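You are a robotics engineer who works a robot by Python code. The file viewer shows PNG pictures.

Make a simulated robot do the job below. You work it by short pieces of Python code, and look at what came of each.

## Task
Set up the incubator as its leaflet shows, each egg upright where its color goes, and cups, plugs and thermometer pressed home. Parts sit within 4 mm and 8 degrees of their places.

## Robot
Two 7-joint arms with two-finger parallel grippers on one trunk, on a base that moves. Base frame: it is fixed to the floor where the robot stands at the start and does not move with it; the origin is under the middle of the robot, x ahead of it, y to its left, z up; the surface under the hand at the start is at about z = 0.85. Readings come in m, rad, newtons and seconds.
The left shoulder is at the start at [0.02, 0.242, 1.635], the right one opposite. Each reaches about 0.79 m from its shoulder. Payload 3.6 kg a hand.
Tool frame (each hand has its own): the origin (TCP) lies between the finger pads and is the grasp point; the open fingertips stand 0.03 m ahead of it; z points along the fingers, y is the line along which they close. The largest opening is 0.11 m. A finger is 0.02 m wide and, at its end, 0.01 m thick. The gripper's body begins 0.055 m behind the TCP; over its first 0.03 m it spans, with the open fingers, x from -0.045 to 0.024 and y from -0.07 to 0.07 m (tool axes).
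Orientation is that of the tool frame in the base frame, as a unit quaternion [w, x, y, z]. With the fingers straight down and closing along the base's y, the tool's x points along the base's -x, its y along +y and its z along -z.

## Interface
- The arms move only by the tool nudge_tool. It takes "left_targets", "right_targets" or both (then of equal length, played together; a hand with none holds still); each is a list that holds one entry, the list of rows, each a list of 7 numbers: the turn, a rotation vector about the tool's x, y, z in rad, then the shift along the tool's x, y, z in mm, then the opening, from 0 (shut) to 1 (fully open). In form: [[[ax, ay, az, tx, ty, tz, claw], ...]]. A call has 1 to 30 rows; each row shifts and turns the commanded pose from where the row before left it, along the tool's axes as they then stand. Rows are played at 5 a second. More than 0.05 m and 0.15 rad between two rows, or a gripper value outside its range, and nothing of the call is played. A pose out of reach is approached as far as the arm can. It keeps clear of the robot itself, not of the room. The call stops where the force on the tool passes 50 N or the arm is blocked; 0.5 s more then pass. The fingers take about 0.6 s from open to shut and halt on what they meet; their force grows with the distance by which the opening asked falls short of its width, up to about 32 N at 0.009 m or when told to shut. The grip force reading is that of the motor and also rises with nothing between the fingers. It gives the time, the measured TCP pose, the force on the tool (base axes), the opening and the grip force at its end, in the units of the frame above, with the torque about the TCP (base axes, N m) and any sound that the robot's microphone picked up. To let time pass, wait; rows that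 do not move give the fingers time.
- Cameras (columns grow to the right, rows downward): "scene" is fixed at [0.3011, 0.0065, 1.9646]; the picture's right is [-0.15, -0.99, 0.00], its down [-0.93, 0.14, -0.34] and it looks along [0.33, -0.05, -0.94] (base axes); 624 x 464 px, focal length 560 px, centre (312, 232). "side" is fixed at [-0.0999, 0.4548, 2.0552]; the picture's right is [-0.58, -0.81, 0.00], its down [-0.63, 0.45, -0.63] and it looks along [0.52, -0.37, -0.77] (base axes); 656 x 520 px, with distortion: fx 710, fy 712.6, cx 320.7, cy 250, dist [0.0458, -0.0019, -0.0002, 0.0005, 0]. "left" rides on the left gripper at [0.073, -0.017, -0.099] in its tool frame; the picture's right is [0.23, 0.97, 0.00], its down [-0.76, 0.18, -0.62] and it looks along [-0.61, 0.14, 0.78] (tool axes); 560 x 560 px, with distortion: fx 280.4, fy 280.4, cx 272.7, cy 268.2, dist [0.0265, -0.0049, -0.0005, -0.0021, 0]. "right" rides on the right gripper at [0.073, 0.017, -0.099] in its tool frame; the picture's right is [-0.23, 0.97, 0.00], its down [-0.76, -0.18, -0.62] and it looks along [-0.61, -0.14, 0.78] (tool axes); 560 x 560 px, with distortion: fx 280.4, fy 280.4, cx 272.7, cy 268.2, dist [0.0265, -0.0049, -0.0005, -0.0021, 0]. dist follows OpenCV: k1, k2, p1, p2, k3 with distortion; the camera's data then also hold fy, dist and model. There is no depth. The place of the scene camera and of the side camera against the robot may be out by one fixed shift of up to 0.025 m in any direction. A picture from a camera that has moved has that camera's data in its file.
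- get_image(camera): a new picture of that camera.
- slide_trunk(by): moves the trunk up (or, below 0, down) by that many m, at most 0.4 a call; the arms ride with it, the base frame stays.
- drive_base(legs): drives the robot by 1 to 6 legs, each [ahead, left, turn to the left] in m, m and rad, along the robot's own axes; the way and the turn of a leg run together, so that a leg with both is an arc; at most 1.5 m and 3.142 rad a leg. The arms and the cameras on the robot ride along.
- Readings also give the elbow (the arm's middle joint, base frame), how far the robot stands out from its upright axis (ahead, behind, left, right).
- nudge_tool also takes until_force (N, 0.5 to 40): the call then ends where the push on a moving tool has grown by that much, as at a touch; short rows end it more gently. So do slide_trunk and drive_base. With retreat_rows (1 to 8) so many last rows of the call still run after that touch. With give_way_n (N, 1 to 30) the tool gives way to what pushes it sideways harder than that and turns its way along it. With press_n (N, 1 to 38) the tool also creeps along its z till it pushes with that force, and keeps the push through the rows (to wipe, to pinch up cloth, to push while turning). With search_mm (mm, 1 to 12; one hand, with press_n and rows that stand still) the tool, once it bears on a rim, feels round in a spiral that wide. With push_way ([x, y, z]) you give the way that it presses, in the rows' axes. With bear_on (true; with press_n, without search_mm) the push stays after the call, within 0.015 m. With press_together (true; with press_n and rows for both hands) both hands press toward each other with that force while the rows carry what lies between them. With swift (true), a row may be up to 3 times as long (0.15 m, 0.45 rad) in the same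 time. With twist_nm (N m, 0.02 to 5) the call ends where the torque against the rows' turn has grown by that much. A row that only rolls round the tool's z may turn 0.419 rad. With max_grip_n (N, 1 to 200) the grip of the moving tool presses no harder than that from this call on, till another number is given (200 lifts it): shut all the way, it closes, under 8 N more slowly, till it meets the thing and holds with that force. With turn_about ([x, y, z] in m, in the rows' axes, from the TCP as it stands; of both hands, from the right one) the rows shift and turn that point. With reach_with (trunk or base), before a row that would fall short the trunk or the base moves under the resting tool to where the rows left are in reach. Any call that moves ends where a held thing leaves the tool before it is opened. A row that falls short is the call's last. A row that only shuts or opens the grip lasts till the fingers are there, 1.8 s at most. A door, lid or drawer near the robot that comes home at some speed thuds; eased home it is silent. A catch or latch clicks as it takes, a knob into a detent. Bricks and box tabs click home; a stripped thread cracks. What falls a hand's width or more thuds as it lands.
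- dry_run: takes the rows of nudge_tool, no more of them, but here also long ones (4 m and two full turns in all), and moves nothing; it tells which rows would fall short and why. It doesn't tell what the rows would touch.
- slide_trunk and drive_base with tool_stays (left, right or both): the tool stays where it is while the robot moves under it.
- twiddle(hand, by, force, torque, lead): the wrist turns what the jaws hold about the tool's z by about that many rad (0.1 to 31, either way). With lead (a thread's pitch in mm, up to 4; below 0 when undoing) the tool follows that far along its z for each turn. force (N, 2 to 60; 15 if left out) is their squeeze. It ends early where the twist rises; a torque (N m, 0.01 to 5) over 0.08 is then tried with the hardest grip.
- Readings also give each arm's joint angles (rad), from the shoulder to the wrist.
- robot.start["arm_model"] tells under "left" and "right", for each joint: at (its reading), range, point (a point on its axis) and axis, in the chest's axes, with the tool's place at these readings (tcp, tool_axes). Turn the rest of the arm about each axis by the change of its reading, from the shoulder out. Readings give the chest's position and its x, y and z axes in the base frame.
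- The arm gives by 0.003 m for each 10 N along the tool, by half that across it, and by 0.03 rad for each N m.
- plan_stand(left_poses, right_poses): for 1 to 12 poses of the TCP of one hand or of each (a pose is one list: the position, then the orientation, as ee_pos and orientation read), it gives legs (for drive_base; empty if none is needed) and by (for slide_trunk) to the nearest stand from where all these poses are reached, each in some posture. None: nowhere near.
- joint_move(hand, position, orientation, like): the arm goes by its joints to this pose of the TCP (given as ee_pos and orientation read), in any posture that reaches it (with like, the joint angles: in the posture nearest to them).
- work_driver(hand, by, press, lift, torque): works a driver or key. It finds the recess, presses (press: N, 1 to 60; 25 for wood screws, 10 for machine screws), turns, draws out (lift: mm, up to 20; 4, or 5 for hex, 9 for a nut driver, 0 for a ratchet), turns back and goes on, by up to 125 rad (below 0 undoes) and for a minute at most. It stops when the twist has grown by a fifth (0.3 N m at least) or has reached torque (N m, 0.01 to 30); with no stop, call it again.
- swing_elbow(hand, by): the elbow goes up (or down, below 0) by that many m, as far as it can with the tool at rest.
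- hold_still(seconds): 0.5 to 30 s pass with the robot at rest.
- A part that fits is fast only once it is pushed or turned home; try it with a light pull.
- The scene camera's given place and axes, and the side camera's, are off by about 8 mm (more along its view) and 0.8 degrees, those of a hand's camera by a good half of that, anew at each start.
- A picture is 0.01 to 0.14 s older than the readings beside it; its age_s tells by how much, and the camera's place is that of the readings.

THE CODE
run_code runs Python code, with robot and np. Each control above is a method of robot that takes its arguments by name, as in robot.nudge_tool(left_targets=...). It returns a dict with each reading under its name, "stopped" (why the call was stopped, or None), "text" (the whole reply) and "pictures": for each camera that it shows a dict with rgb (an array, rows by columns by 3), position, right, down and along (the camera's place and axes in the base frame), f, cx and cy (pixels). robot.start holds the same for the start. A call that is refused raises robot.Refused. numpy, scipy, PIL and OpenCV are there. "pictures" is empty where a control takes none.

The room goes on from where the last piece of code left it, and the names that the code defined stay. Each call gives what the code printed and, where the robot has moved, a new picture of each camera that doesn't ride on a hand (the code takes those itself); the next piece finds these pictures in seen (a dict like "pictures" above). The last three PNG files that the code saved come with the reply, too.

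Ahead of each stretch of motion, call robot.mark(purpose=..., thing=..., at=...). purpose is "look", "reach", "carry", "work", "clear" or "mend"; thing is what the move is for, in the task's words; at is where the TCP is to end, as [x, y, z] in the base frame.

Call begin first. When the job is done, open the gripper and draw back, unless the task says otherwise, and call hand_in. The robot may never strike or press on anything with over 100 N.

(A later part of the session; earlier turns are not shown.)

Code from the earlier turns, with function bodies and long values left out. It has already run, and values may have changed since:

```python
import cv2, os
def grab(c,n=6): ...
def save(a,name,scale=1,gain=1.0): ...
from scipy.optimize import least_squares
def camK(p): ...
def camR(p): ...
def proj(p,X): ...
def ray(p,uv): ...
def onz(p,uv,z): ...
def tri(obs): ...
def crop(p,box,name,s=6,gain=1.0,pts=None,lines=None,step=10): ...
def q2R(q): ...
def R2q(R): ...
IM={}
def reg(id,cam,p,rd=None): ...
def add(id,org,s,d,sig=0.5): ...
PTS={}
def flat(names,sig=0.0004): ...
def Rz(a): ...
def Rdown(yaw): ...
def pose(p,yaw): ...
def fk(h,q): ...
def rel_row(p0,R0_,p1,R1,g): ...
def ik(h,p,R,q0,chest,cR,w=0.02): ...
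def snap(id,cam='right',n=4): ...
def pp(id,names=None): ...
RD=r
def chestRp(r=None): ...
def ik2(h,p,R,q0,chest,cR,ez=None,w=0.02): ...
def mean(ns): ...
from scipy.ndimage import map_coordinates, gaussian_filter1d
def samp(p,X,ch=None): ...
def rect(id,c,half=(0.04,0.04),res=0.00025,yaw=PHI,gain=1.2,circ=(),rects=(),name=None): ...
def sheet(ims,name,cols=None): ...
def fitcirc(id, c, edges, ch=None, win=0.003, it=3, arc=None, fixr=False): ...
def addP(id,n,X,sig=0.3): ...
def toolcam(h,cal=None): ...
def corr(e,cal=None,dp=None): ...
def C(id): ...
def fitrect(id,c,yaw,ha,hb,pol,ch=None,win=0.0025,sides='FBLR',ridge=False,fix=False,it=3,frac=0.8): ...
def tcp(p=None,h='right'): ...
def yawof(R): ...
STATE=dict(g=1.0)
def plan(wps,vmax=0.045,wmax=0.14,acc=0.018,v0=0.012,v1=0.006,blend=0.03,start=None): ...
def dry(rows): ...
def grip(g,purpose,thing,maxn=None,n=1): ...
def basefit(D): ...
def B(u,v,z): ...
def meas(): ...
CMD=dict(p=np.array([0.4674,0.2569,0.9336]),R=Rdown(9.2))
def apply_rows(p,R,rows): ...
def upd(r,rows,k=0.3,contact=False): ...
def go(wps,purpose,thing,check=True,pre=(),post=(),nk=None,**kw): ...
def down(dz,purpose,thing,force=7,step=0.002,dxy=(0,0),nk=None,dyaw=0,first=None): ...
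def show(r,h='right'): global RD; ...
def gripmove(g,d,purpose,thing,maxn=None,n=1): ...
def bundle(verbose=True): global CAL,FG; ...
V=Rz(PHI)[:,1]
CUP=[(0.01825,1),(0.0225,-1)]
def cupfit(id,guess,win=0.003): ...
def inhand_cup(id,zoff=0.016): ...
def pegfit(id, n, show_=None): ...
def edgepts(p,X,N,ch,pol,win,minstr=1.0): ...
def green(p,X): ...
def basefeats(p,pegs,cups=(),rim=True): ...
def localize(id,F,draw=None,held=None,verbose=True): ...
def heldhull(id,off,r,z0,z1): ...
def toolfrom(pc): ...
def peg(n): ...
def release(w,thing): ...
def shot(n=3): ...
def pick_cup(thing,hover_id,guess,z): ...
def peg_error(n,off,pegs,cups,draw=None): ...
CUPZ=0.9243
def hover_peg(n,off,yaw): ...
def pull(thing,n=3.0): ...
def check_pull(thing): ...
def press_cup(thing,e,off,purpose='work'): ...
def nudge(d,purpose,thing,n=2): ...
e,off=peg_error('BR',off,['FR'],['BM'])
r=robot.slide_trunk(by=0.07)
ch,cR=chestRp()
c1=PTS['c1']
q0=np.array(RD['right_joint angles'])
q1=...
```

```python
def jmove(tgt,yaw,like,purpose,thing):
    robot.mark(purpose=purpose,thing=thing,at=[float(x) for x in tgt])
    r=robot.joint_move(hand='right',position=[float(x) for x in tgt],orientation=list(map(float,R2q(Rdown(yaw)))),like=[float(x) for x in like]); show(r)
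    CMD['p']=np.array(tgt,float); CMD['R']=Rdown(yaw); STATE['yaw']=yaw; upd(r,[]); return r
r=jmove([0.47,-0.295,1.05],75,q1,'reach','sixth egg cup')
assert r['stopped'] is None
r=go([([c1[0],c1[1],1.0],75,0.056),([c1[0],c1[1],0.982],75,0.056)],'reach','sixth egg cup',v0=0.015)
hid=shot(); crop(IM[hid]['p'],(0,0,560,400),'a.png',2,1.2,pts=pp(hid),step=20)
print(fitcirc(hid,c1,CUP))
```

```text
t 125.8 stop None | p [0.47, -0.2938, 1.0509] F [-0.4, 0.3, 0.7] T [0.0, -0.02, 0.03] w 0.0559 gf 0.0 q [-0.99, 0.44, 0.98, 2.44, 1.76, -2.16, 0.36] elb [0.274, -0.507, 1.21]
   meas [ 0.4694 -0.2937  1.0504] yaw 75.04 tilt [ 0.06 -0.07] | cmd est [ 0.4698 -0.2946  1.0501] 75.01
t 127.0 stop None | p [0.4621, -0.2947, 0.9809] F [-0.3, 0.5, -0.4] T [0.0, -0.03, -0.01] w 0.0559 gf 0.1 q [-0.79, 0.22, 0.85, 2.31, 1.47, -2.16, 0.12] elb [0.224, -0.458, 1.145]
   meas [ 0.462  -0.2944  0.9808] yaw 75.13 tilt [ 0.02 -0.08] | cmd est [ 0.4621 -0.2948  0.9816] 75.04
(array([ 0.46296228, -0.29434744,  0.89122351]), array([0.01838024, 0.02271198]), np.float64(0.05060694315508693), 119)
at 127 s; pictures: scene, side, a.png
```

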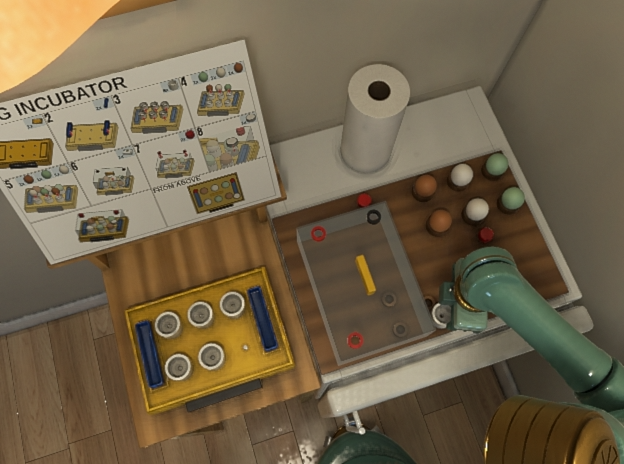

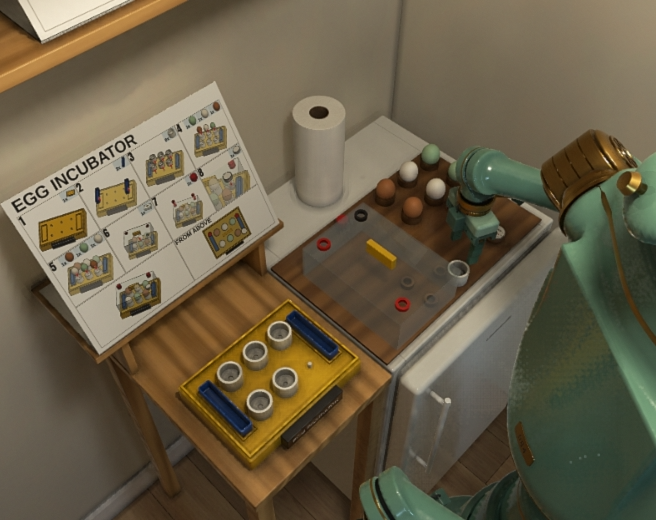

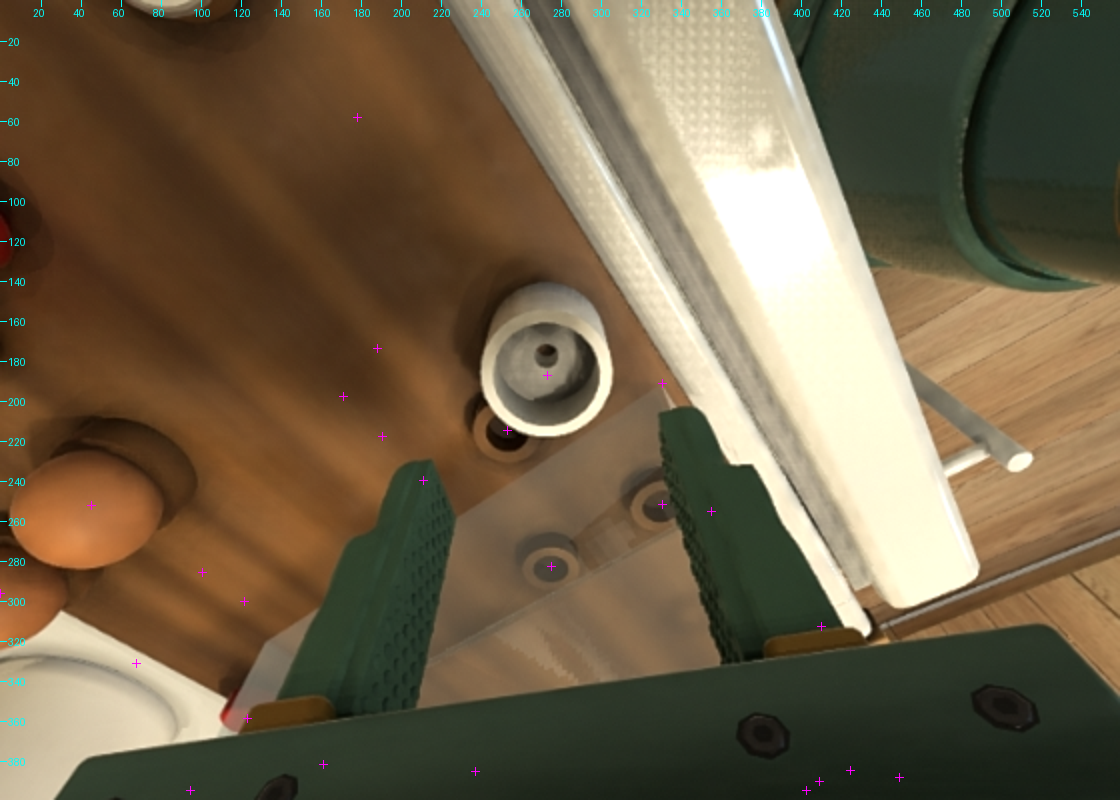

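```python
off=pick_cup('sixth egg cup',hid,c1,0.906)
yaw=99; t=hover_peg('FR',off,yaw); p=CMD['p']
wp=[([p[0]+0.005,p[1]-0.003,0.97],None,None),([0.52,-0.29,1.025],75,None),([0.56,-0.2,1.04],80,None),([0.53,-0.04,1.035],90,None),([t[0],t[1],1.0],yaw,None),(t,yaw,None)]
r=go(wp,'carry','sixth egg cup')
e,off=peg_error('FR',off,[],['BR'],'a.png')
```

```text
cup seen [ 0.463  -0.2943  0.8912] [0.0184 0.0227] 0.05 119
t 128.5 stop None | p [0.4644, -0.2936, 0.9056] F [-0.7, -0.6, -0.1] T [0.02, -0.02, 0.05] w 0.0559 gf 0.0 q [-0.67, 0.1, 0.77, 2.1, 1.17, -1.95, -0.16] elb [0.206, -0.424, 1.114]
   meas [ 0.4635 -0.2936  0.9058] yaw 75.03 tilt [-0.07 -0.12] | cmd est [ 0.4631 -0.2946  0.9059] 75.04
before closing [ 1.9  0.1 13.6] 0.06 95
t 129.5 stop None | p [0.4646, -0.2935, 0.9058] F [-0.6, -0.8, 0.8] T [0.0, 0.0, 0.02] w 0.0431 gf 32.3 q [-0.67, 0.1, 0.77, 2.1, 1.17, -1.95, -0.16] elb [0.206, -0.424, 1.114]
   right_mean force : [-0.12, -0.09, 0.49]
   meas [ 0.4637 -0.2935  0.906 ] yaw 75.01 tilt [-0.07 -0.13] | cmd est [ 0.4633 -0.2943  0.906 ] 75.03
cup in hand mm [ 2.19  0.41 13.69] res 0.05 84
t 133.1 stop None | p [0.4536, 0.0862, 0.9562] F [0.6, -0.3, -0.7] T [0.0, -0.01, 0.04] w 0.0431 gf 31.8 q [0.38, 0.54, -0.44, 1.7, 1.42, -2.22, 0.61] elb [0.428, -0.201, 1.11]
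   meas [0.4538 0.0857 0.9558] yaw 98.79 tilt [ 0.19 -0.04] | cmd est [0.455  0.0871 0.9547] 98.94
cup in hand mm [ 2.01  0.42 13.64] res 0.08 82
loc right43 [-0.01  1.71  0.76] [ 0.06 -0.05 -0.08] {np.str_('cupBR'): (72, 0.01), np.str_('rimBhi'): (27, -0.04), np.str_('rimBho'): (11, -0.13), np.str_('rimFhi'): (16, 0.19), np.str_('rimFho'): (18, -0.29), np.str_('rimRhi'): (28, 0.24), np.str_('rimRho'): (27, -0.12)}
hole - peg mm [-1.2  -0.55  8.98]
at 133 s; pictures: scene, side, a.png
```

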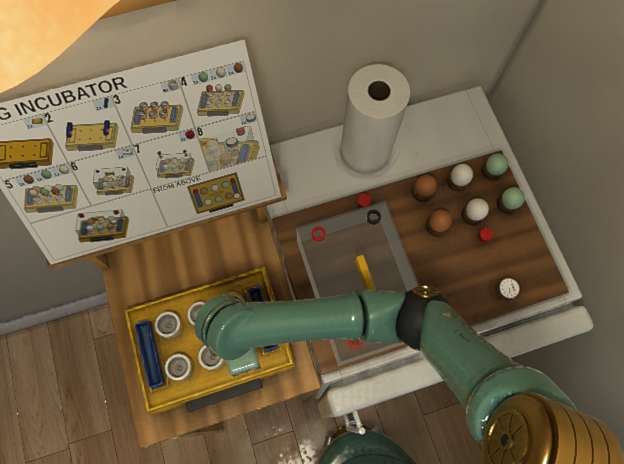

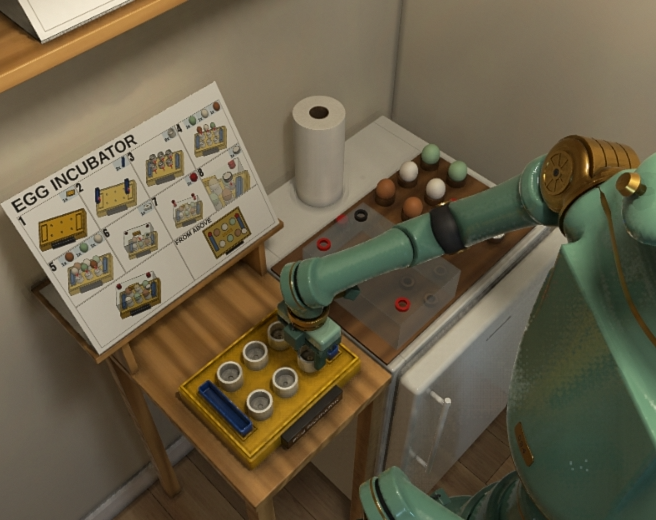

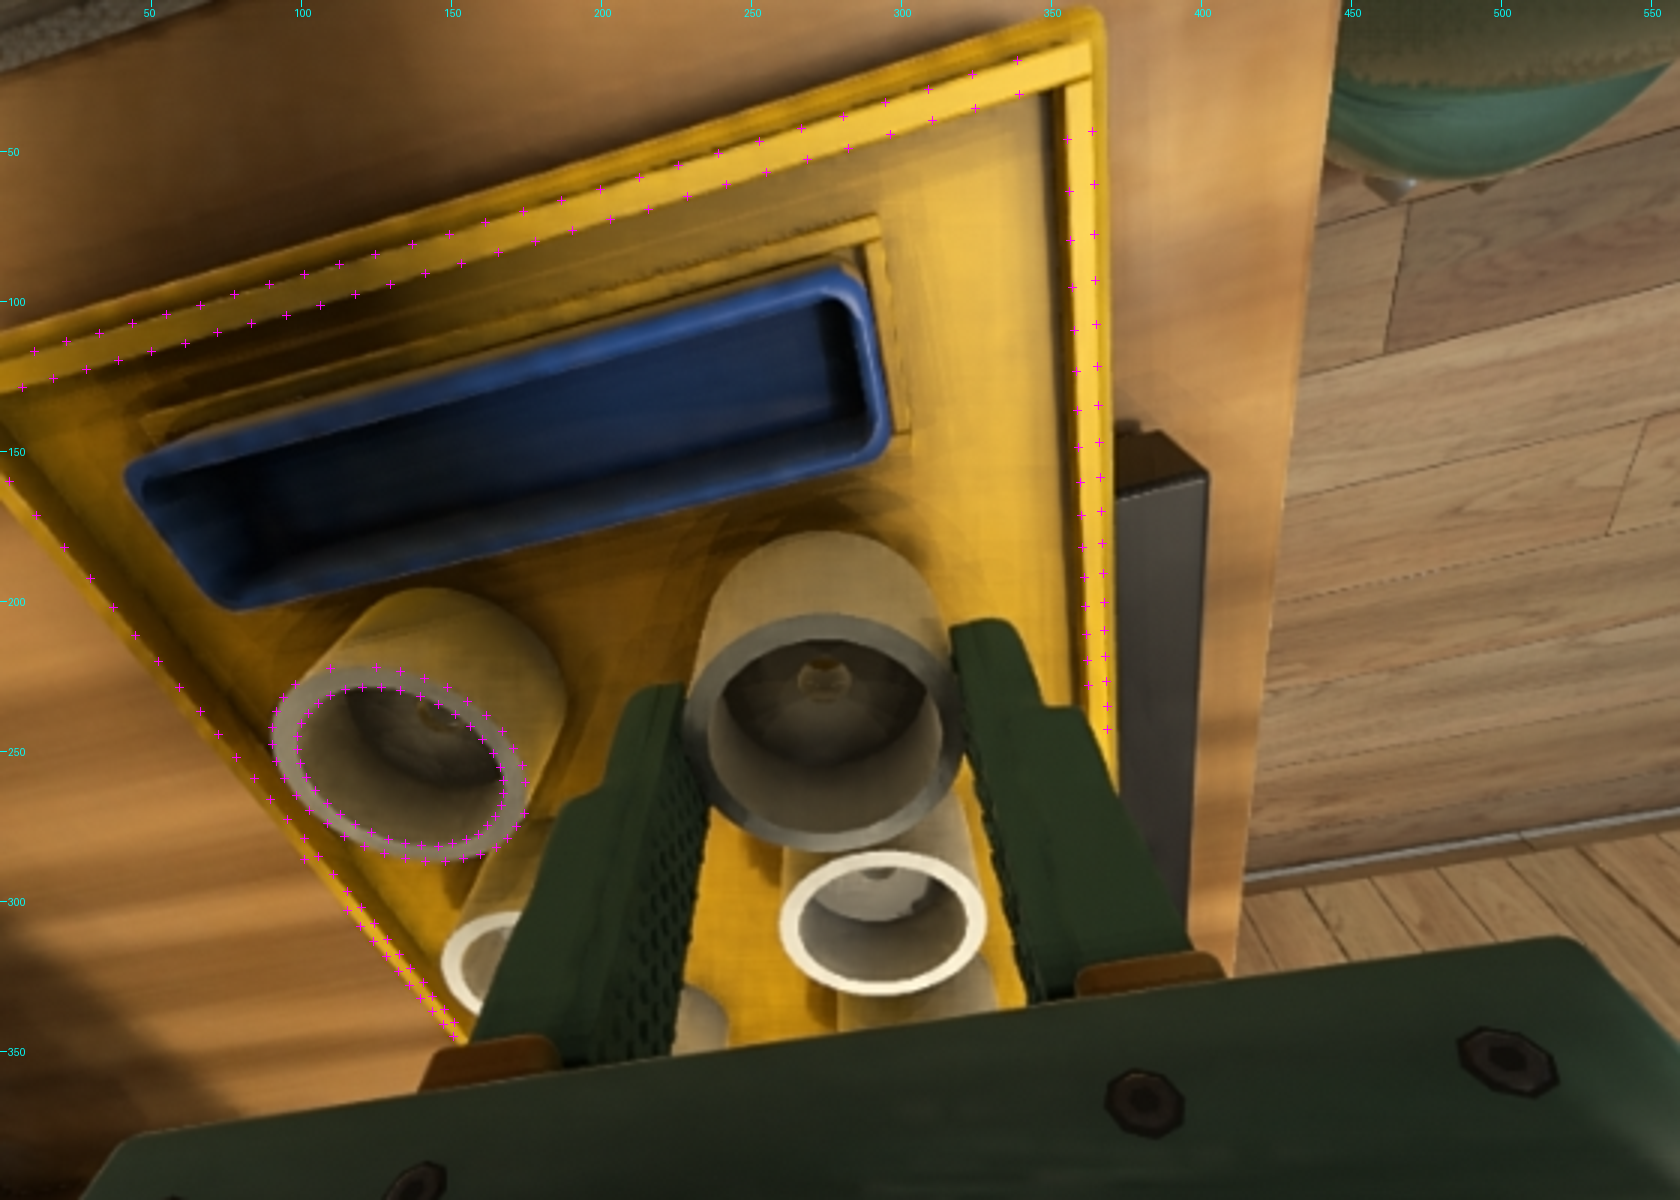

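```python
pc=localize('right43',basefeats(C('right43'),[],['BR']),None,heldhull('right43',off,0.023,off[2],off[2]+0.031),verbose=False)
c,rs,ee,m=fitcirc(pc,[*peg('FM')[:2],CUPZ],CUP); print('FM',((c-peg('FM'))*1000).round(2),rs,ee,m)
press_cup('sixth egg cup',e*0.85,off)
release(0.059,'sixth egg cup')
p=CMD['p'].copy(); t=p+0.061*V-Rdown(99.2)[:,0]*(-0.001); 
r=go([(p+0.03*V+[0,0,0.008],99.2,None),(t,99.2,None)],'mend','front middle egg cup (came loose in the pull)',v0=0.01,acc=0.008)
id=shot(); p,R=tcp(IM[id]['p']); c,e_,m=cupfit(id,[p[0],p[1],0.925]); o=R.T@(c-p); print('before closing',(o*1000).round(1),round(e_,2),m)
crop(IM[id]['p'],(150,120,400,320),'a.png',4,1.4)
```

```text
FM [-0.14  1.35 21.7 ] [0.01843443 0.02276557] 0.054667873813954784 144
t 135.8 stop stopped in row 11 (right hand): the force on the tool changed by as much as was asked; the | p [0.457, 0.0855, 0.9377] F [-0.7, -4.8, 2.5] T [-0.03, 0.01, -0.06] w 0.0431 gf 32.3 q [0.37, 0.52, -0.45, 1.65, 1.35, -2.14, 0.54] elb [0.423, -0.2, 1.107]
   heard : snap
   meas [0.4566 0.0863 0.9375] yaw 98.89 tilt [ 0.15 -0.18] | cmd est [0.456  0.0876 0.9375] 98.94
rim height 0.9239
t 136.4 stop None | p [0.457, 0.0855, 0.9377] F [0.2, -3.4, -0.2] T [-0.01, -0.01, -0.02] w 0.0431 gf 31.7 q [0.37, 0.52, -0.45, 1.65, 1.35, -2.14, 0.54] elb [0.423, -0.2, 1.107]
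   right_mean force : [-0.65, -3.99, -0.54]
   meas [0.4566 0.0863 0.9375] yaw 98.88 tilt [ 0.15 -0.18] | cmd est [0.456  0.0876 0.9375] 98.94
t 137.1 stop None | p [0.457, 0.0856, 0.9377] F [-0.1, -3.4, -3.0] T [0.01, 0.0, 0.01] w 0.0431 gf 31.6 q [0.37, 0.52, -0.45, 1.65, 1.35, -2.14, 0.54] elb [0.423, -0.2, 1.107]
   right_mean force : [-0.52, -2.95, -3.07]
   meas [0.4566 0.0863 0.9375] yaw 98.88 tilt [ 0.15 -0.18] | cmd est [0.456  0.0876 0.9384] 98.94
t 137.7 stop None | p [0.455, 0.0879, 0.9389] F [1.2, -0.3, 0.1] T [0.0, 0.03, -0.02] w 0.0592 gf 0.0 q [0.36, 0.52, -0.44, 1.66, 1.35, -2.14, 0.53] elb [0.424, -0.2, 1.108]
   right_mean force : [-0.65, -1.12, -0.96]
t 139.3 stop None | p [0.4475, 0.147, 0.9403] F [-0.7, -0.6, -0.9] T [0.0, 0.01, 0.01] w 0.0592 gf 0.1 q [0.53, 0.39, -0.51, 1.44, 1.28, -2.11, 0.5] elb [0.413, -0.14, 1.114]
   meas [0.4469 0.1468 0.9403] yaw 99.40 tilt [0.18 0.12] | cmd est [0.4465 0.1468 0.9394] 99.26
before closing [ 2.3  0.7 14.8] 0.06 90
at 139 s; pictures: scene, side, a.png
```

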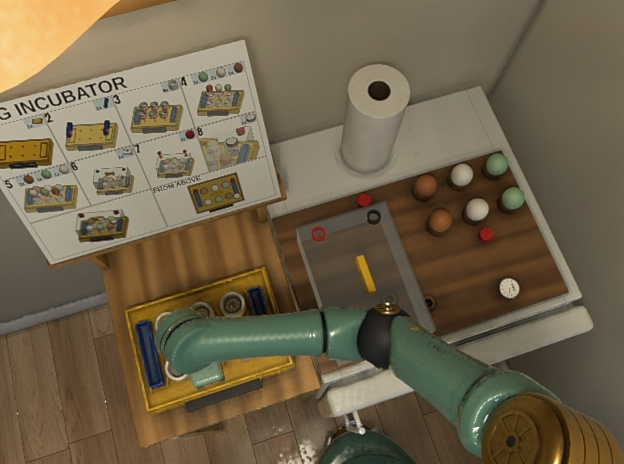

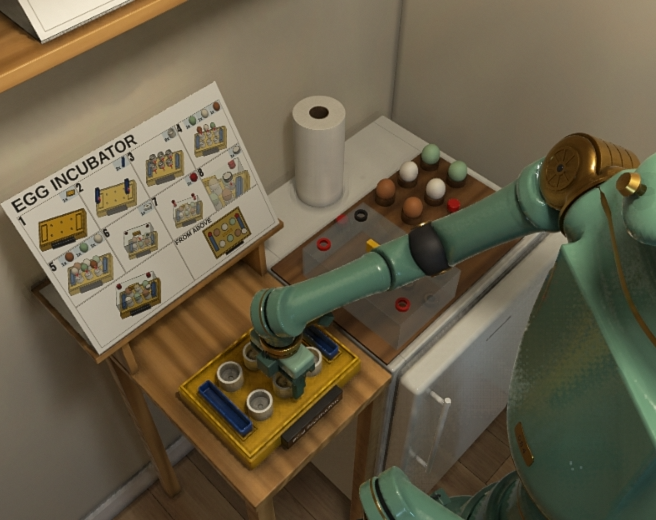

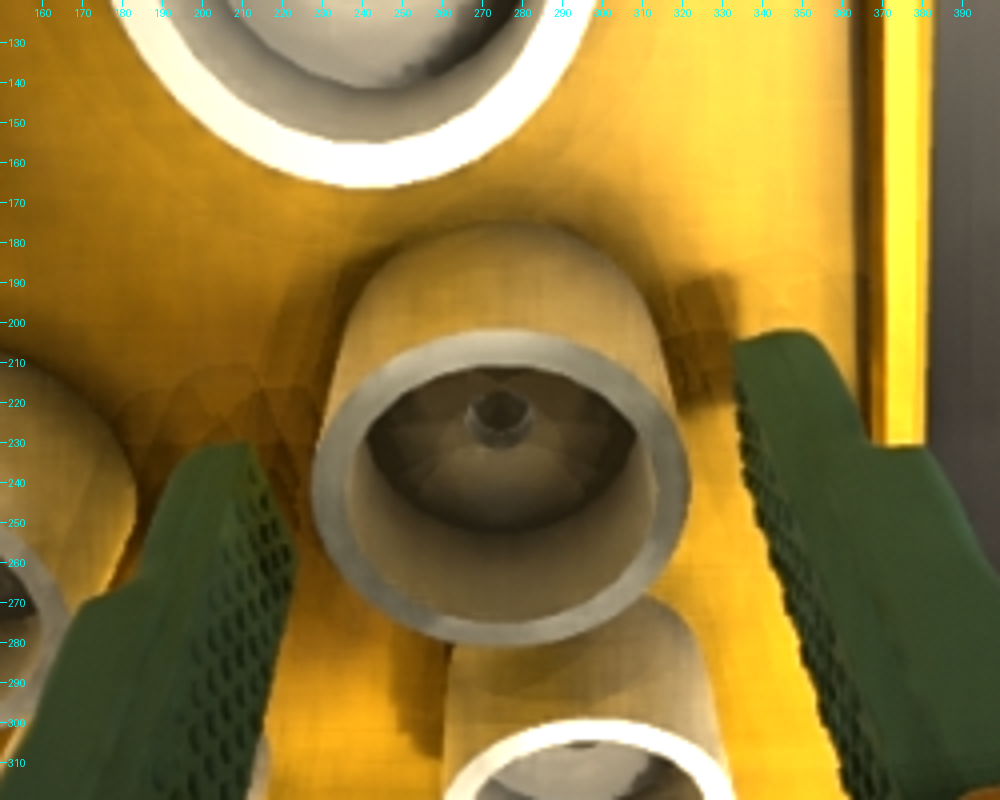

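```python
gripmove(0,None,'mend','front middle egg cup',200)
id=shot(); off=inhand_cup(id,0.0148)
r=nudge([0,0,0.014],'mend','front middle egg cup (lift clear)',n=3)
e,off=peg_error('FM',off,[],['BM','FR'])
assert np.linalg.norm(e[:2])<0.002
press_cup('front middle egg cup',e*0.7,off,'mend')
```

```text
t 140.5 stop None | p [0.4477, 0.1474, 0.9402] F [-1.0, -0.5, 0.3] T [-0.03, -0.01, -0.03] w 0.0433 gf 31.9 q [0.53, 0.39, -0.51, 1.44, 1.28, -2.12, 0.5] elb [0.414, -0.14, 1.112]
   right_mean force : [-0.43, -0.32, 0.15]
   meas [0.4469 0.1479 0.9403] yaw 99.40 tilt [-0.01  0.12] | cmd est [0.4467 0.1471 0.9396] 99.30
cup in hand mm [ 2.17  0.33 14.44] res 0.08 86
t 141.4 stop None | p [0.4471, 0.1463, 0.9543] F [-0.6, -0.3, -0.2] T [0.01, -0.02, 0.0] w 0.0433 gf 32.0 q [0.54, 0.4, -0.51, 1.48, 1.33, -2.17, 0.54] elb [0.417, -0.143, 1.118]
   meas [0.4464 0.1464 0.9537] yaw 99.39 tilt [0.05 0.09] | cmd est [0.4466 0.1469 0.9537] 99.33
cup in hand mm [ 2.21  0.42 14.37] res 0.08 85
loc right46 [0.47 0.99 0.47] [-0.04 -0.16 -0.06] {np.str_('cupBM'): (72, 0.03), np.str_('cupFR'): (72, -0.02), np.str_('rimBhi'): (26, -0.02), np.str_('rimBho'): (13, -0.13), np.str_('rimFhi'): (19, -0.0), np.str_('rimFho'): (21, -0.2)}
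hole - peg mm [ 0.93 -0.4   5.53]
t 143.9 stop stopped in row 10 (right hand): the force on the tool changed by as much as was asked; the | p [0.4475, 0.1465, 0.939] F [-0.8, -3.1, 1.2] T [0.0, -0.08, 0.0] w 0.0433 gf 31.9 q [0.53, 0.39, -0.52, 1.44, 1.28, -2.11, 0.49] elb [0.411, -0.14, 1.115]
   heard : snap
   meas [0.4461 0.1469 0.9395] yaw 99.44 tilt [0.13 0.09] | cmd est [0.4459 0.1472 0.9395] 99.33
rim height 0.9251
t 144.5 stop None | p [0.4474, 0.1465, 0.939] F [1.1, -1.2, -1.1] T [-0.01, -0.07, -0.01] w 0.0433 gf 31.5 q [0.53, 0.39, -0.52, 1.44, 1.28, -2.11, 0.5] elb [0.411, -0.14, 1.115]
   right_mean force : [1.84, -0.4, -1.32]
   meas [0.446  0.1469 0.9394] yaw 99.43 tilt [0.19 0.15] | cmd est [0.4459 0.1472 0.9394] 99.33
at 145 s; pictures: scene, side
```

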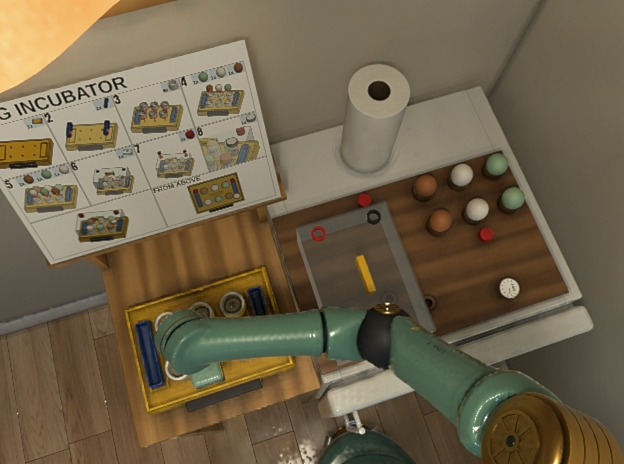

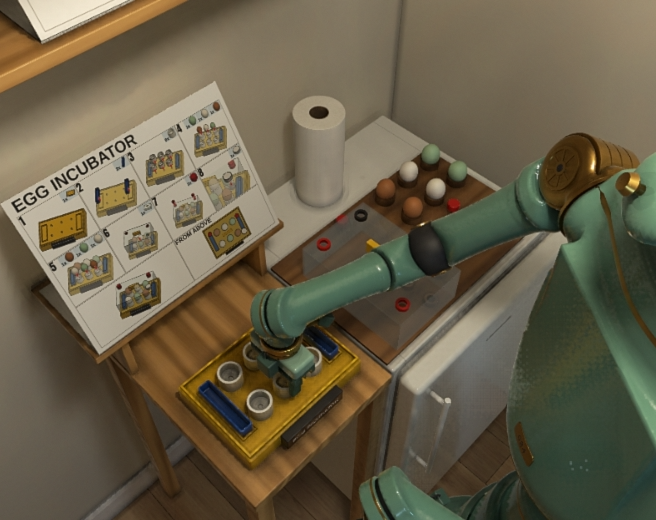

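```python
rows=[[0.,0.,0.,0.,0.,-1.1,0.],[0.]*7,[0.]*7]
robot.mark(purpose='work',thing='front middle egg cup (light pull to check)',at=[0.446,0.147,0.9405])
r=robot.nudge_tool(right_targets=[rows]); show(r); upd(r,rows,contact=True)
id=shot(); o=inhand_cup(id,off[2])
pc=localize(id,basefeats(C(id),[],['BM','FR']),None,heldhull(id,o,0.023,o[2],o[2]+0.031)); pt,Rt=toolfrom(pc); print('rim',pt+Rt@o,peg('FM'))
```

```text
t 145.2 stop None | p [0.4474, 0.1465, 0.939] F [2.7, -0.8, -5.2] T [0.02, -0.1, 0.0] w 0.0433 gf 31.7 q [0.53, 0.39, -0.52, 1.44, 1.28, -2.11, 0.5] elb [0.411, -0.14, 1.115]
   right_mean force : [2.2, -1.23, -4.54]
   meas [0.446  0.1469 0.9394] yaw 99.43 tilt [0.15 0.1 ] | cmd est [0.4459 0.1472 0.941 ] 99.33
cup in hand mm [ 2.23  0.39 14.35] res 0.07 92
loc right47 [ 0.57  0.89 -1.44] [-0.09 -0.16 -0.09] {np.str_('cupBM'): (69, -0.0), np.str_('cupFR'): (72, -0.08), np.str_('rimBhi'): (24, -0.01), np.str_('rimBho'): (11, -0.11), np.str_('rimFhi'): (17, -0.08), np.str_('rimFho'): (20, 0.74)}
rim [0.44567258 0.14571322 0.92394692] [0.44568369 0.14565503 0.9026    ]
at 145 s; pictures: scene, side
```

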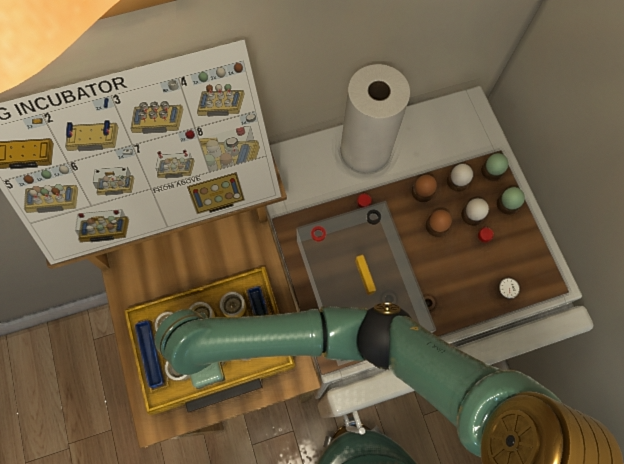

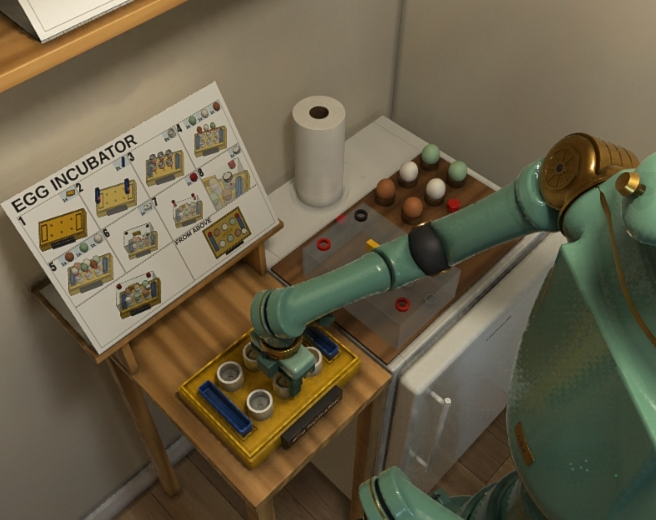

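```python
release(0.056,'front middle egg cup')
EG=dict(a=0.021,b1=0.024,b2=0.031)
def eggsil(p,c,a,b1,b2,A):
    """silhouette points of an upright egg, by ray search round the centre"""
    th=np.radians(np.linspace(-88,88,45)); ph=np.radians(np.arange(0,360,6))
    r=a*np.cos(th); z=np.where(th>0,b2,b1)*np.sin(th)
    X=c+np.stack([r[:,None]*np.cos(ph),r[:,None]*np.sin(ph),z[:,None]+0*ph],-1).reshape(-1,3)
    uv=proj(p,X); H=cv2.convexHull(uv.astype(np.float32))[:,0].astype(float)
    d=np.r_[0,np.cumsum(np.linalg.norm(np.diff(np.r_[H,H[:1]],axis=0),axis=1))]; s=np.linspace(0,d[-1],A,endpoint=False)
    Hc=np.r_[H,H[:1]]; P=np.c_[np.interp(s,d,Hc[:,0]),np.interp(s,d,Hc[:,1])]
    T=np.roll(P,-1,0)-np.roll(P,1,0); N=np.c_[T[:,1],-T[:,0]]; N/=np.linalg.norm(N,axis=1,keepdims=True)
    if ((P-P.mean(0))*N).sum()<0: N=-N
    return P,N
def eggedges(p,c,win,eg=None,A=60):
    eg=eg or EG
    P,N=eggsil(p,c,eg['a'],eg['b1'],eg['b2'],A); t=np.arange(-win,win+0.01,0.2)
    Y=P[:,None]+t[None,:,None]*N[:,None]
    v=np.stack([map_coordinates(np.log(p['rgb'][...,k].astype(np.float32)+12),[Y[...,1],Y[...,0]],order=1,cval=np.nan) for k in range(3)],-1)
    ok=~np.isnan(v).any((1,2)); g=np.linalg.norm(gaussian_filter1d(np.nan_to_num(v),3,axis=1,order=1,mode='nearest'),axis=2)
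    m=g.argmax(1); ok&=(m>1)&(m<len(t)-2)&(g.max(1)>0.012)
    return Y[np.arange(len(P)),m][ok]
def eggdist(p,uv,c,a,b1,b2):
    v=ray(p,uv); o=p['position']-c; out=[]
    for b in (b1,b2):
        S=np.array([1,1,a/b]); vv=v*S; vv/=np.linalg.norm(vv,axis=1,keepdims=True); oo=o*S
        q=oo-(vv@oo)[:,None]*vv; out.append((np.linalg.norm(q,axis=1)-a,q[:,2]))
    return np.where(out[1][1]>0,out[1][0],out[0][0])*1000
names=['eBn','eBf','eWn','eWf','eGn','eGf']
views={'right0':names,'right2':names,'right3':['eBn','eBf','eGn'],'right21':['eBn','eBf'],'side0':['eBf','eWn','eWf','eGn','eGf'],'scene0':names,'right26':['eGn','eWn'],'right34':['eWn'],'right40':['eBn']}
EP={n:PTS[n].copy() for n in names}; z0=0.89
for n in names: EP[n][2]=z0
for it,w in enumerate([4,3,2,2]):
    D=[(C(id),n,eggedges(C(id),EP[n],w if id[:4] not in('side','scen') else 2)) for id,ns in views.items() for n in ns]
    def f(x): return np.concatenate([eggdist(p,uv,np.r_[x[4+2*names.index(n):6+2*names.index(n)],x[3]],*x[:3]) for p,n,uv in D if len(uv)])
    s=least_squares(f,np.r_[EG['a'],EG['b1'],EG['b2'],z0,np.concatenate([EP[n][:2] for n in names])],loss='cauchy',f_scale=0.4,x_scale=0.001)
    EG=dict(a=s.x[0],b1=s.x[1],b2=s.x[2]); z0=s.x[3]
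    for i,n in enumerate(names): EP[n]=np.r_[s.x[4+2*i:6+2*i],z0]
    print(EG,z0,np.median(np.abs(s.fun)))
print({n:v.round(4) for n,v in EP.items()})
def eggview(id,c,s=5,half=60,gain=1.3,extra=()):
    p=C(id) if isinstance(id,str) else id; u=proj(p,c)[0].astype(int); P,_=eggsil(p,c,EG['a'],EG['b1'],EG['b2'],60)
    x0=max(0,u[0]-half); y0=max(0,u[1]-half)
    return crop(p,(x0,y0,x0+2*half,y0+2*half),None,s,gain,lines=[list(P)+[P[0]]]+list(extra),step=1000)
def circ3(p,c,r): A=np.radians(np.arange(0,361,10)); return list(proj(p,np.array(c)+r*np.c_[np.cos(A),np.sin(A),0*A]))
ims=[]
for id,n,h,s_ in [('right3','eBn',50,5),('right21','eBn',62,4),('right26','eGn',50,5),('right40','eBn',62,4),('right0','eWn',25,10),('side0','eWn',21,12)]:
    p=C(id); ims.append(eggview(id,EP[n],s_,h,1.6,[circ3(p,[*EP[n][:2],0.8598],0.021),circ3(p,[*EP[n][:2],0.88],0.021)]))
sheet(ims,'a.png',3)
```

```text
t 146.5 stop None | p [0.4461, 0.1468, 0.9383] F [-0.2, 0.2, 0.9] T [-0.01, 0.02, 0.0] w 0.056 gf 0.0 q [0.53, 0.39, -0.52, 1.44, 1.28, -2.11, 0.5] elb [0.411, -0.14, 1.115]
   right_mean force : [0.35, -0.55, -0.36]
{'a': np.float64(0.021751458127193188), 'b1': np.float64(0.02277347633840736), 'b2': np.float64(0.028758941636496095)} 0.8900154231332211 0.3296965227856455
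{'a': np.float64(0.021744662204859412), 'b1': np.float64(0.022934219585762628), 'b2': np.float64(0.028727118938366564)} 0.890034369994262 0.3596698492821723
{'a': np.float64(0.02174544017147803), 'b1': np.float64(0.022991492779530207), 'b2': np.float64(0.028628960704380042)} 0.8901008918779824 0.3595708620780548
{'a': np.float64(0.02174459294778189), 'b1': np.float64(0.02295357265854553), 'b2': np.float64(0.028659561152895367)} 0.890074834237912 0.36072265624796995
{'eBn': array([ 0.6475, -0.3303,  0.8901]), 'eBf': array([ 0.7264, -0.3176,  0.8901]), 'eWn': array([ 0.6601, -0.4096,  0.8901]), 'eWf': array([ 0.7389, -0.3967,  0.8901]), 'eGn': array([ 0.6729, -0.4885,  0.8901]), 'eGf': array([ 0.7519, -0.4756,  0.8901])}
at 147 s; pictures: scene, side, a.png
```

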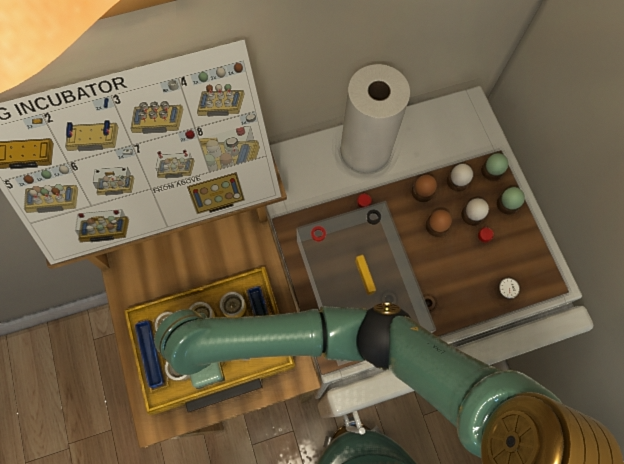

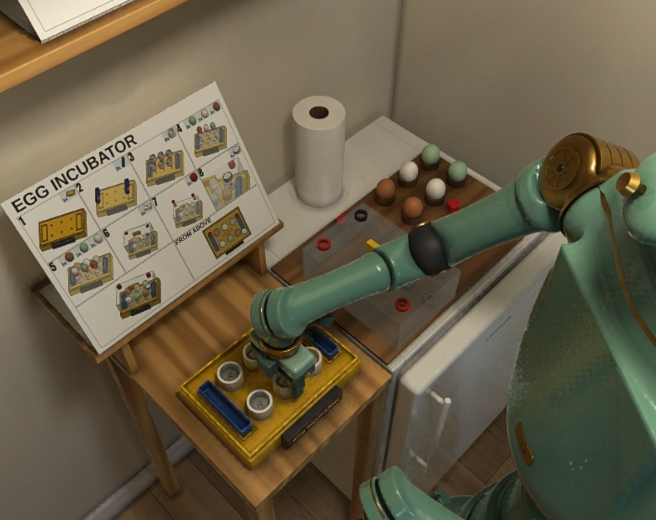

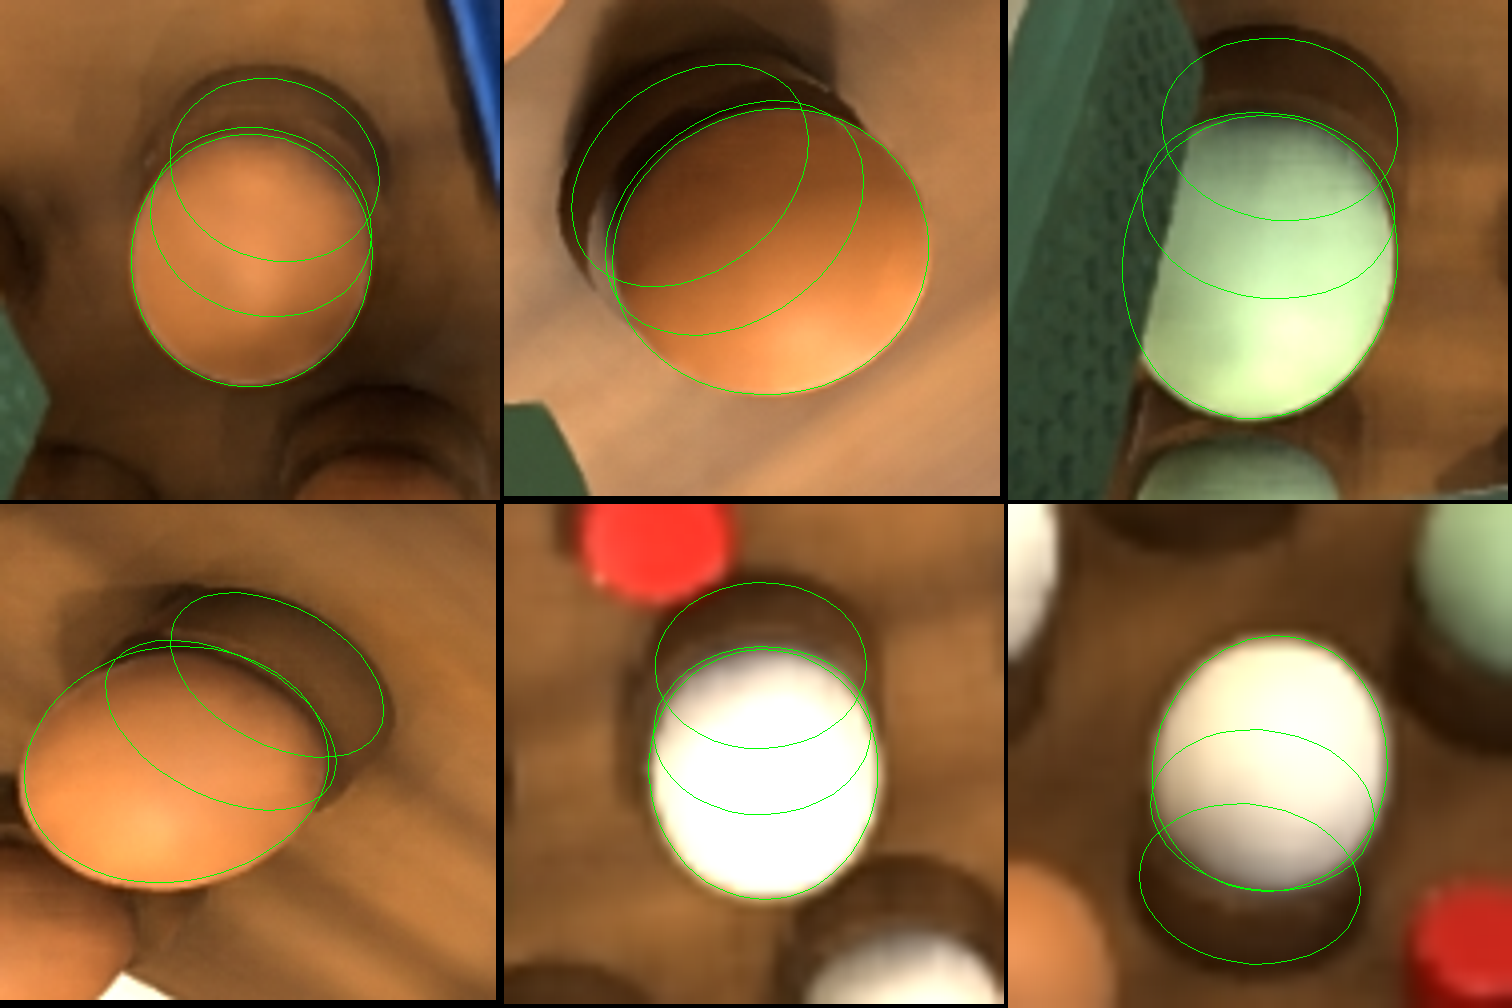

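```python
def eggfit(id,c0,depth=True,pc=None,zfix=None,win=(5,3,2)):
    p=pc or C(id); c=np.array(c0,float)
    for w in win:
        uv=eggedges(p,c,w,A=90)
        a=p['rgb']; cu=proj(p,c)[0]; out=uv+(uv-cu)/np.linalg.norm(uv-cu,axis=1,keepdims=True)*-4
        col=a[np.clip(out[:,1],0,559).astype(int),np.clip(out[:,0],0,559).astype(int)]
        fing=(col[:,1]>col[:,0]*1.02)&(col[:,1]<95)
        uv=uv[~fing&(uv[:,1]<385-uv[:,0]*0.14-4)]
        if depth: f=lambda x:eggdist(p,uv,x,EG['a'],EG['b1'],EG['b2'])
        else: f=lambda x:np.r_[eggdist(p,uv,x,EG['a'],EG['b1'],EG['b2']),(x[2]-c0[2])*1e6]
        s=least_squares(f,c,loss='cauchy',f_scale=0.25,x_scale=0.001); c=s.x
    return c,np.median(np.abs(s.fun)),int((np.abs(s.fun)<0.4).sum())
g=EP['eGf']; p=CMD['p']
wp=[([p[0],p[1],1.005],None,None),([0.58,-0.04,1.035],70,0.06),([0.66,-0.27,1.05],35,0.06),([g[0],g[1],1.055],12,0.06)]
r=go(wp,'reach','green egg (back right)',v1=0.012)
robot.mark(purpose='reach',thing='green egg (back right)',at=[float(g[0]),float(g[1]),0.97])
r=robot.slide_trunk(by=-0.085); show(r); print(r['chest position']); CMD['p'],CMD['R']=meas(); print(CMD['p'],np.degrees(CMD['R'][:2,2]))
hid=shot(); p,R=tcp(IM[hid]['p'])
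for dep in (True,False):
    c,e_,m=eggfit(hid,g,dep); print(c.round(4),round(e_,2),m,((c-p)*1000).round(1))
sheet([eggview(hid,c,5,60)],'a.png')
```

```text
t 150.9 stop None | p [0.7535, -0.4765, 1.0558] F [0.3, 0.1, 0.4] T [0.0, 0.03, -0.05] w 0.0599 gf 0.1 q [-0.48, 1.05, 1.21, 0.8, 1.5, -2.03, 0.33] elb [0.47, -0.417, 1.242]
   meas [ 0.754  -0.4768  1.0554] yaw 11.98 tilt [-0.04  0.13] | cmd est [ 0.7525 -0.476   1.0551] 11.99
t 152.5 stop None | p [0.7498, -0.4776, 0.9712] F [-0.5, 0.4, 0.1] T [-0.02, -0.01, -0.01] w 0.0599 gf 0.1 q [-0.39, 1.01, 1.32, 0.83, 1.41, -2.11, 0.31] elb [0.469, -0.404, 1.146]
[0.0273, -0.1284, 1.2778]
[ 0.7501255  -0.47720061  0.97163931] [-0.04708171  0.07634462]
[ 0.7516 -0.4746  0.8911] 0.12 77 [  1.1   2.2 -81. ]
[ 0.752  -0.4746  0.8901] 0.12 78 [  1.5   2.2 -82. ]
at 152 s; pictures: scene, side, a.png
```

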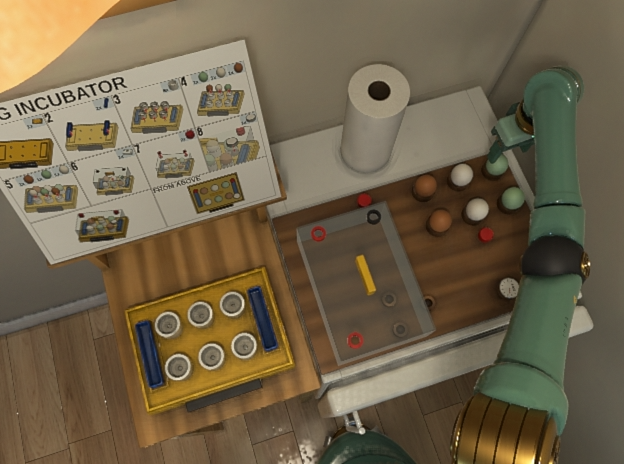

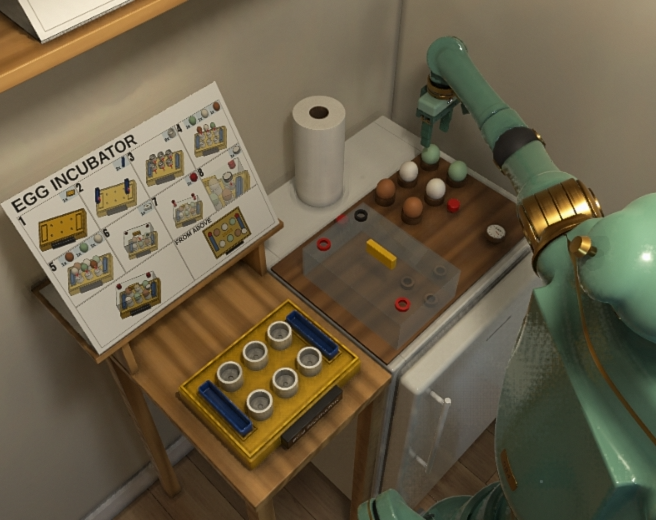

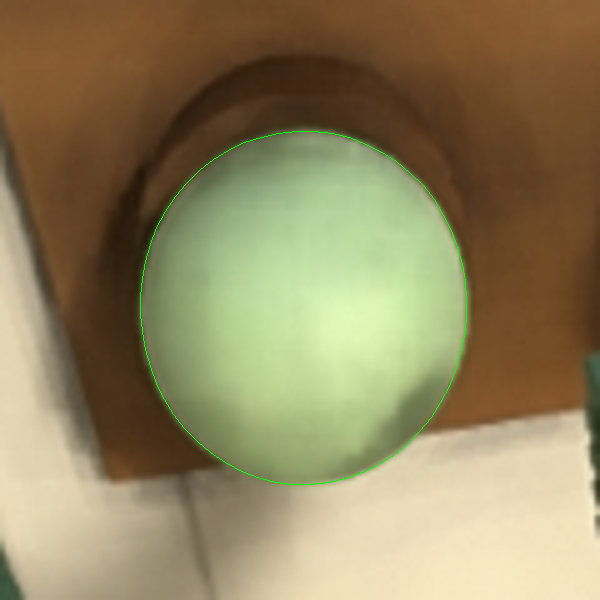

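```python
Y0=0.00038
def inhand_egg(id,guess=(0,0,0.023),label='egg in hand'):
    p,R=tcp(IM[id]['p']); c,e,m=eggfit(id,p+R@np.array(guess)); o=R.T@(c-p); print(label,(o*1000).round(2),'res',round(e,2),m); return o,e,m
def reach_egg(thing,hid,guess):
    p,R=tcp(IM[hid]['p']); c,e_,m=eggfit(hid,guess,True); print('egg seen',c.round(4),round(e_,2),m)
    assert e_<0.3 and m>35 and abs(c[2]-0.891)<0.004
    t=CMD['p'].copy(); t[:2]+=0.85*(c-R[:,1]*Y0-p)[:2]; t[2]=0.914
    go([(t,None,None)],'reach',thing,v0=0.008,v1=0.004,acc=0.007)
    id=shot(); o,e_,m=inhand_egg(id,label='before closing')
    if not(e_<0.3 and m>35 and np.abs(o[:2]).max()<0.004):
        crop(IM[id]['p'],(100,100,460,400),'a.png',3,1.4,step=20); raise RuntimeError('egg not between the fingers')
    return id,o
id,o=reach_egg('green egg (back right)',hid,g)
p,R=tcp(IM[id]['p']); sheet([eggview(id,p+R@o,5,90)],'a.png')
```

```text
egg seen [ 0.7516 -0.4746  0.8911] 0.12 77
t 154.0 stop None | p [0.7522, -0.4757, 0.9139] F [0.6, -0.8, 0.3] T [0.0, 0.03, 0.04] w 0.0599 gf 0.2 q [-0.3, 1.02, 1.16, 0.64, 1.3, -1.84, 0.13] elb [0.48, -0.387, 1.143]
   meas [ 0.7523 -0.4755  0.9133] yaw 12.00 tilt [-0.04  0.08] | cmd est [ 0.7515 -0.4756  0.9138] 12.00
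before closing [ 1.97  0.01 20.14] res 0.06 27
Traceback (most recent call last):
  File "code73", line 14, in <module>
    id,o=reach_egg('green egg (back right)',hid,g)
         ~~~~~~~~~^^^^^^^^^^^^^^^^^^^^^^^^^^^^^^^^
  File "code73", line 12, in reach_egg
    crop(IM[id]['p'],(100,100,460,400),'a.png',3,1.4,step=20); raise RuntimeError('egg not between the fingers')
                                                               ^^^^^^^^^^^^^^^^^^^^^^^^^^^^^^^^^^^^^^^^^^^^^^^^^
RuntimeError: egg not between the fingers
at 154 s; pictures: scene, side, a.png
```

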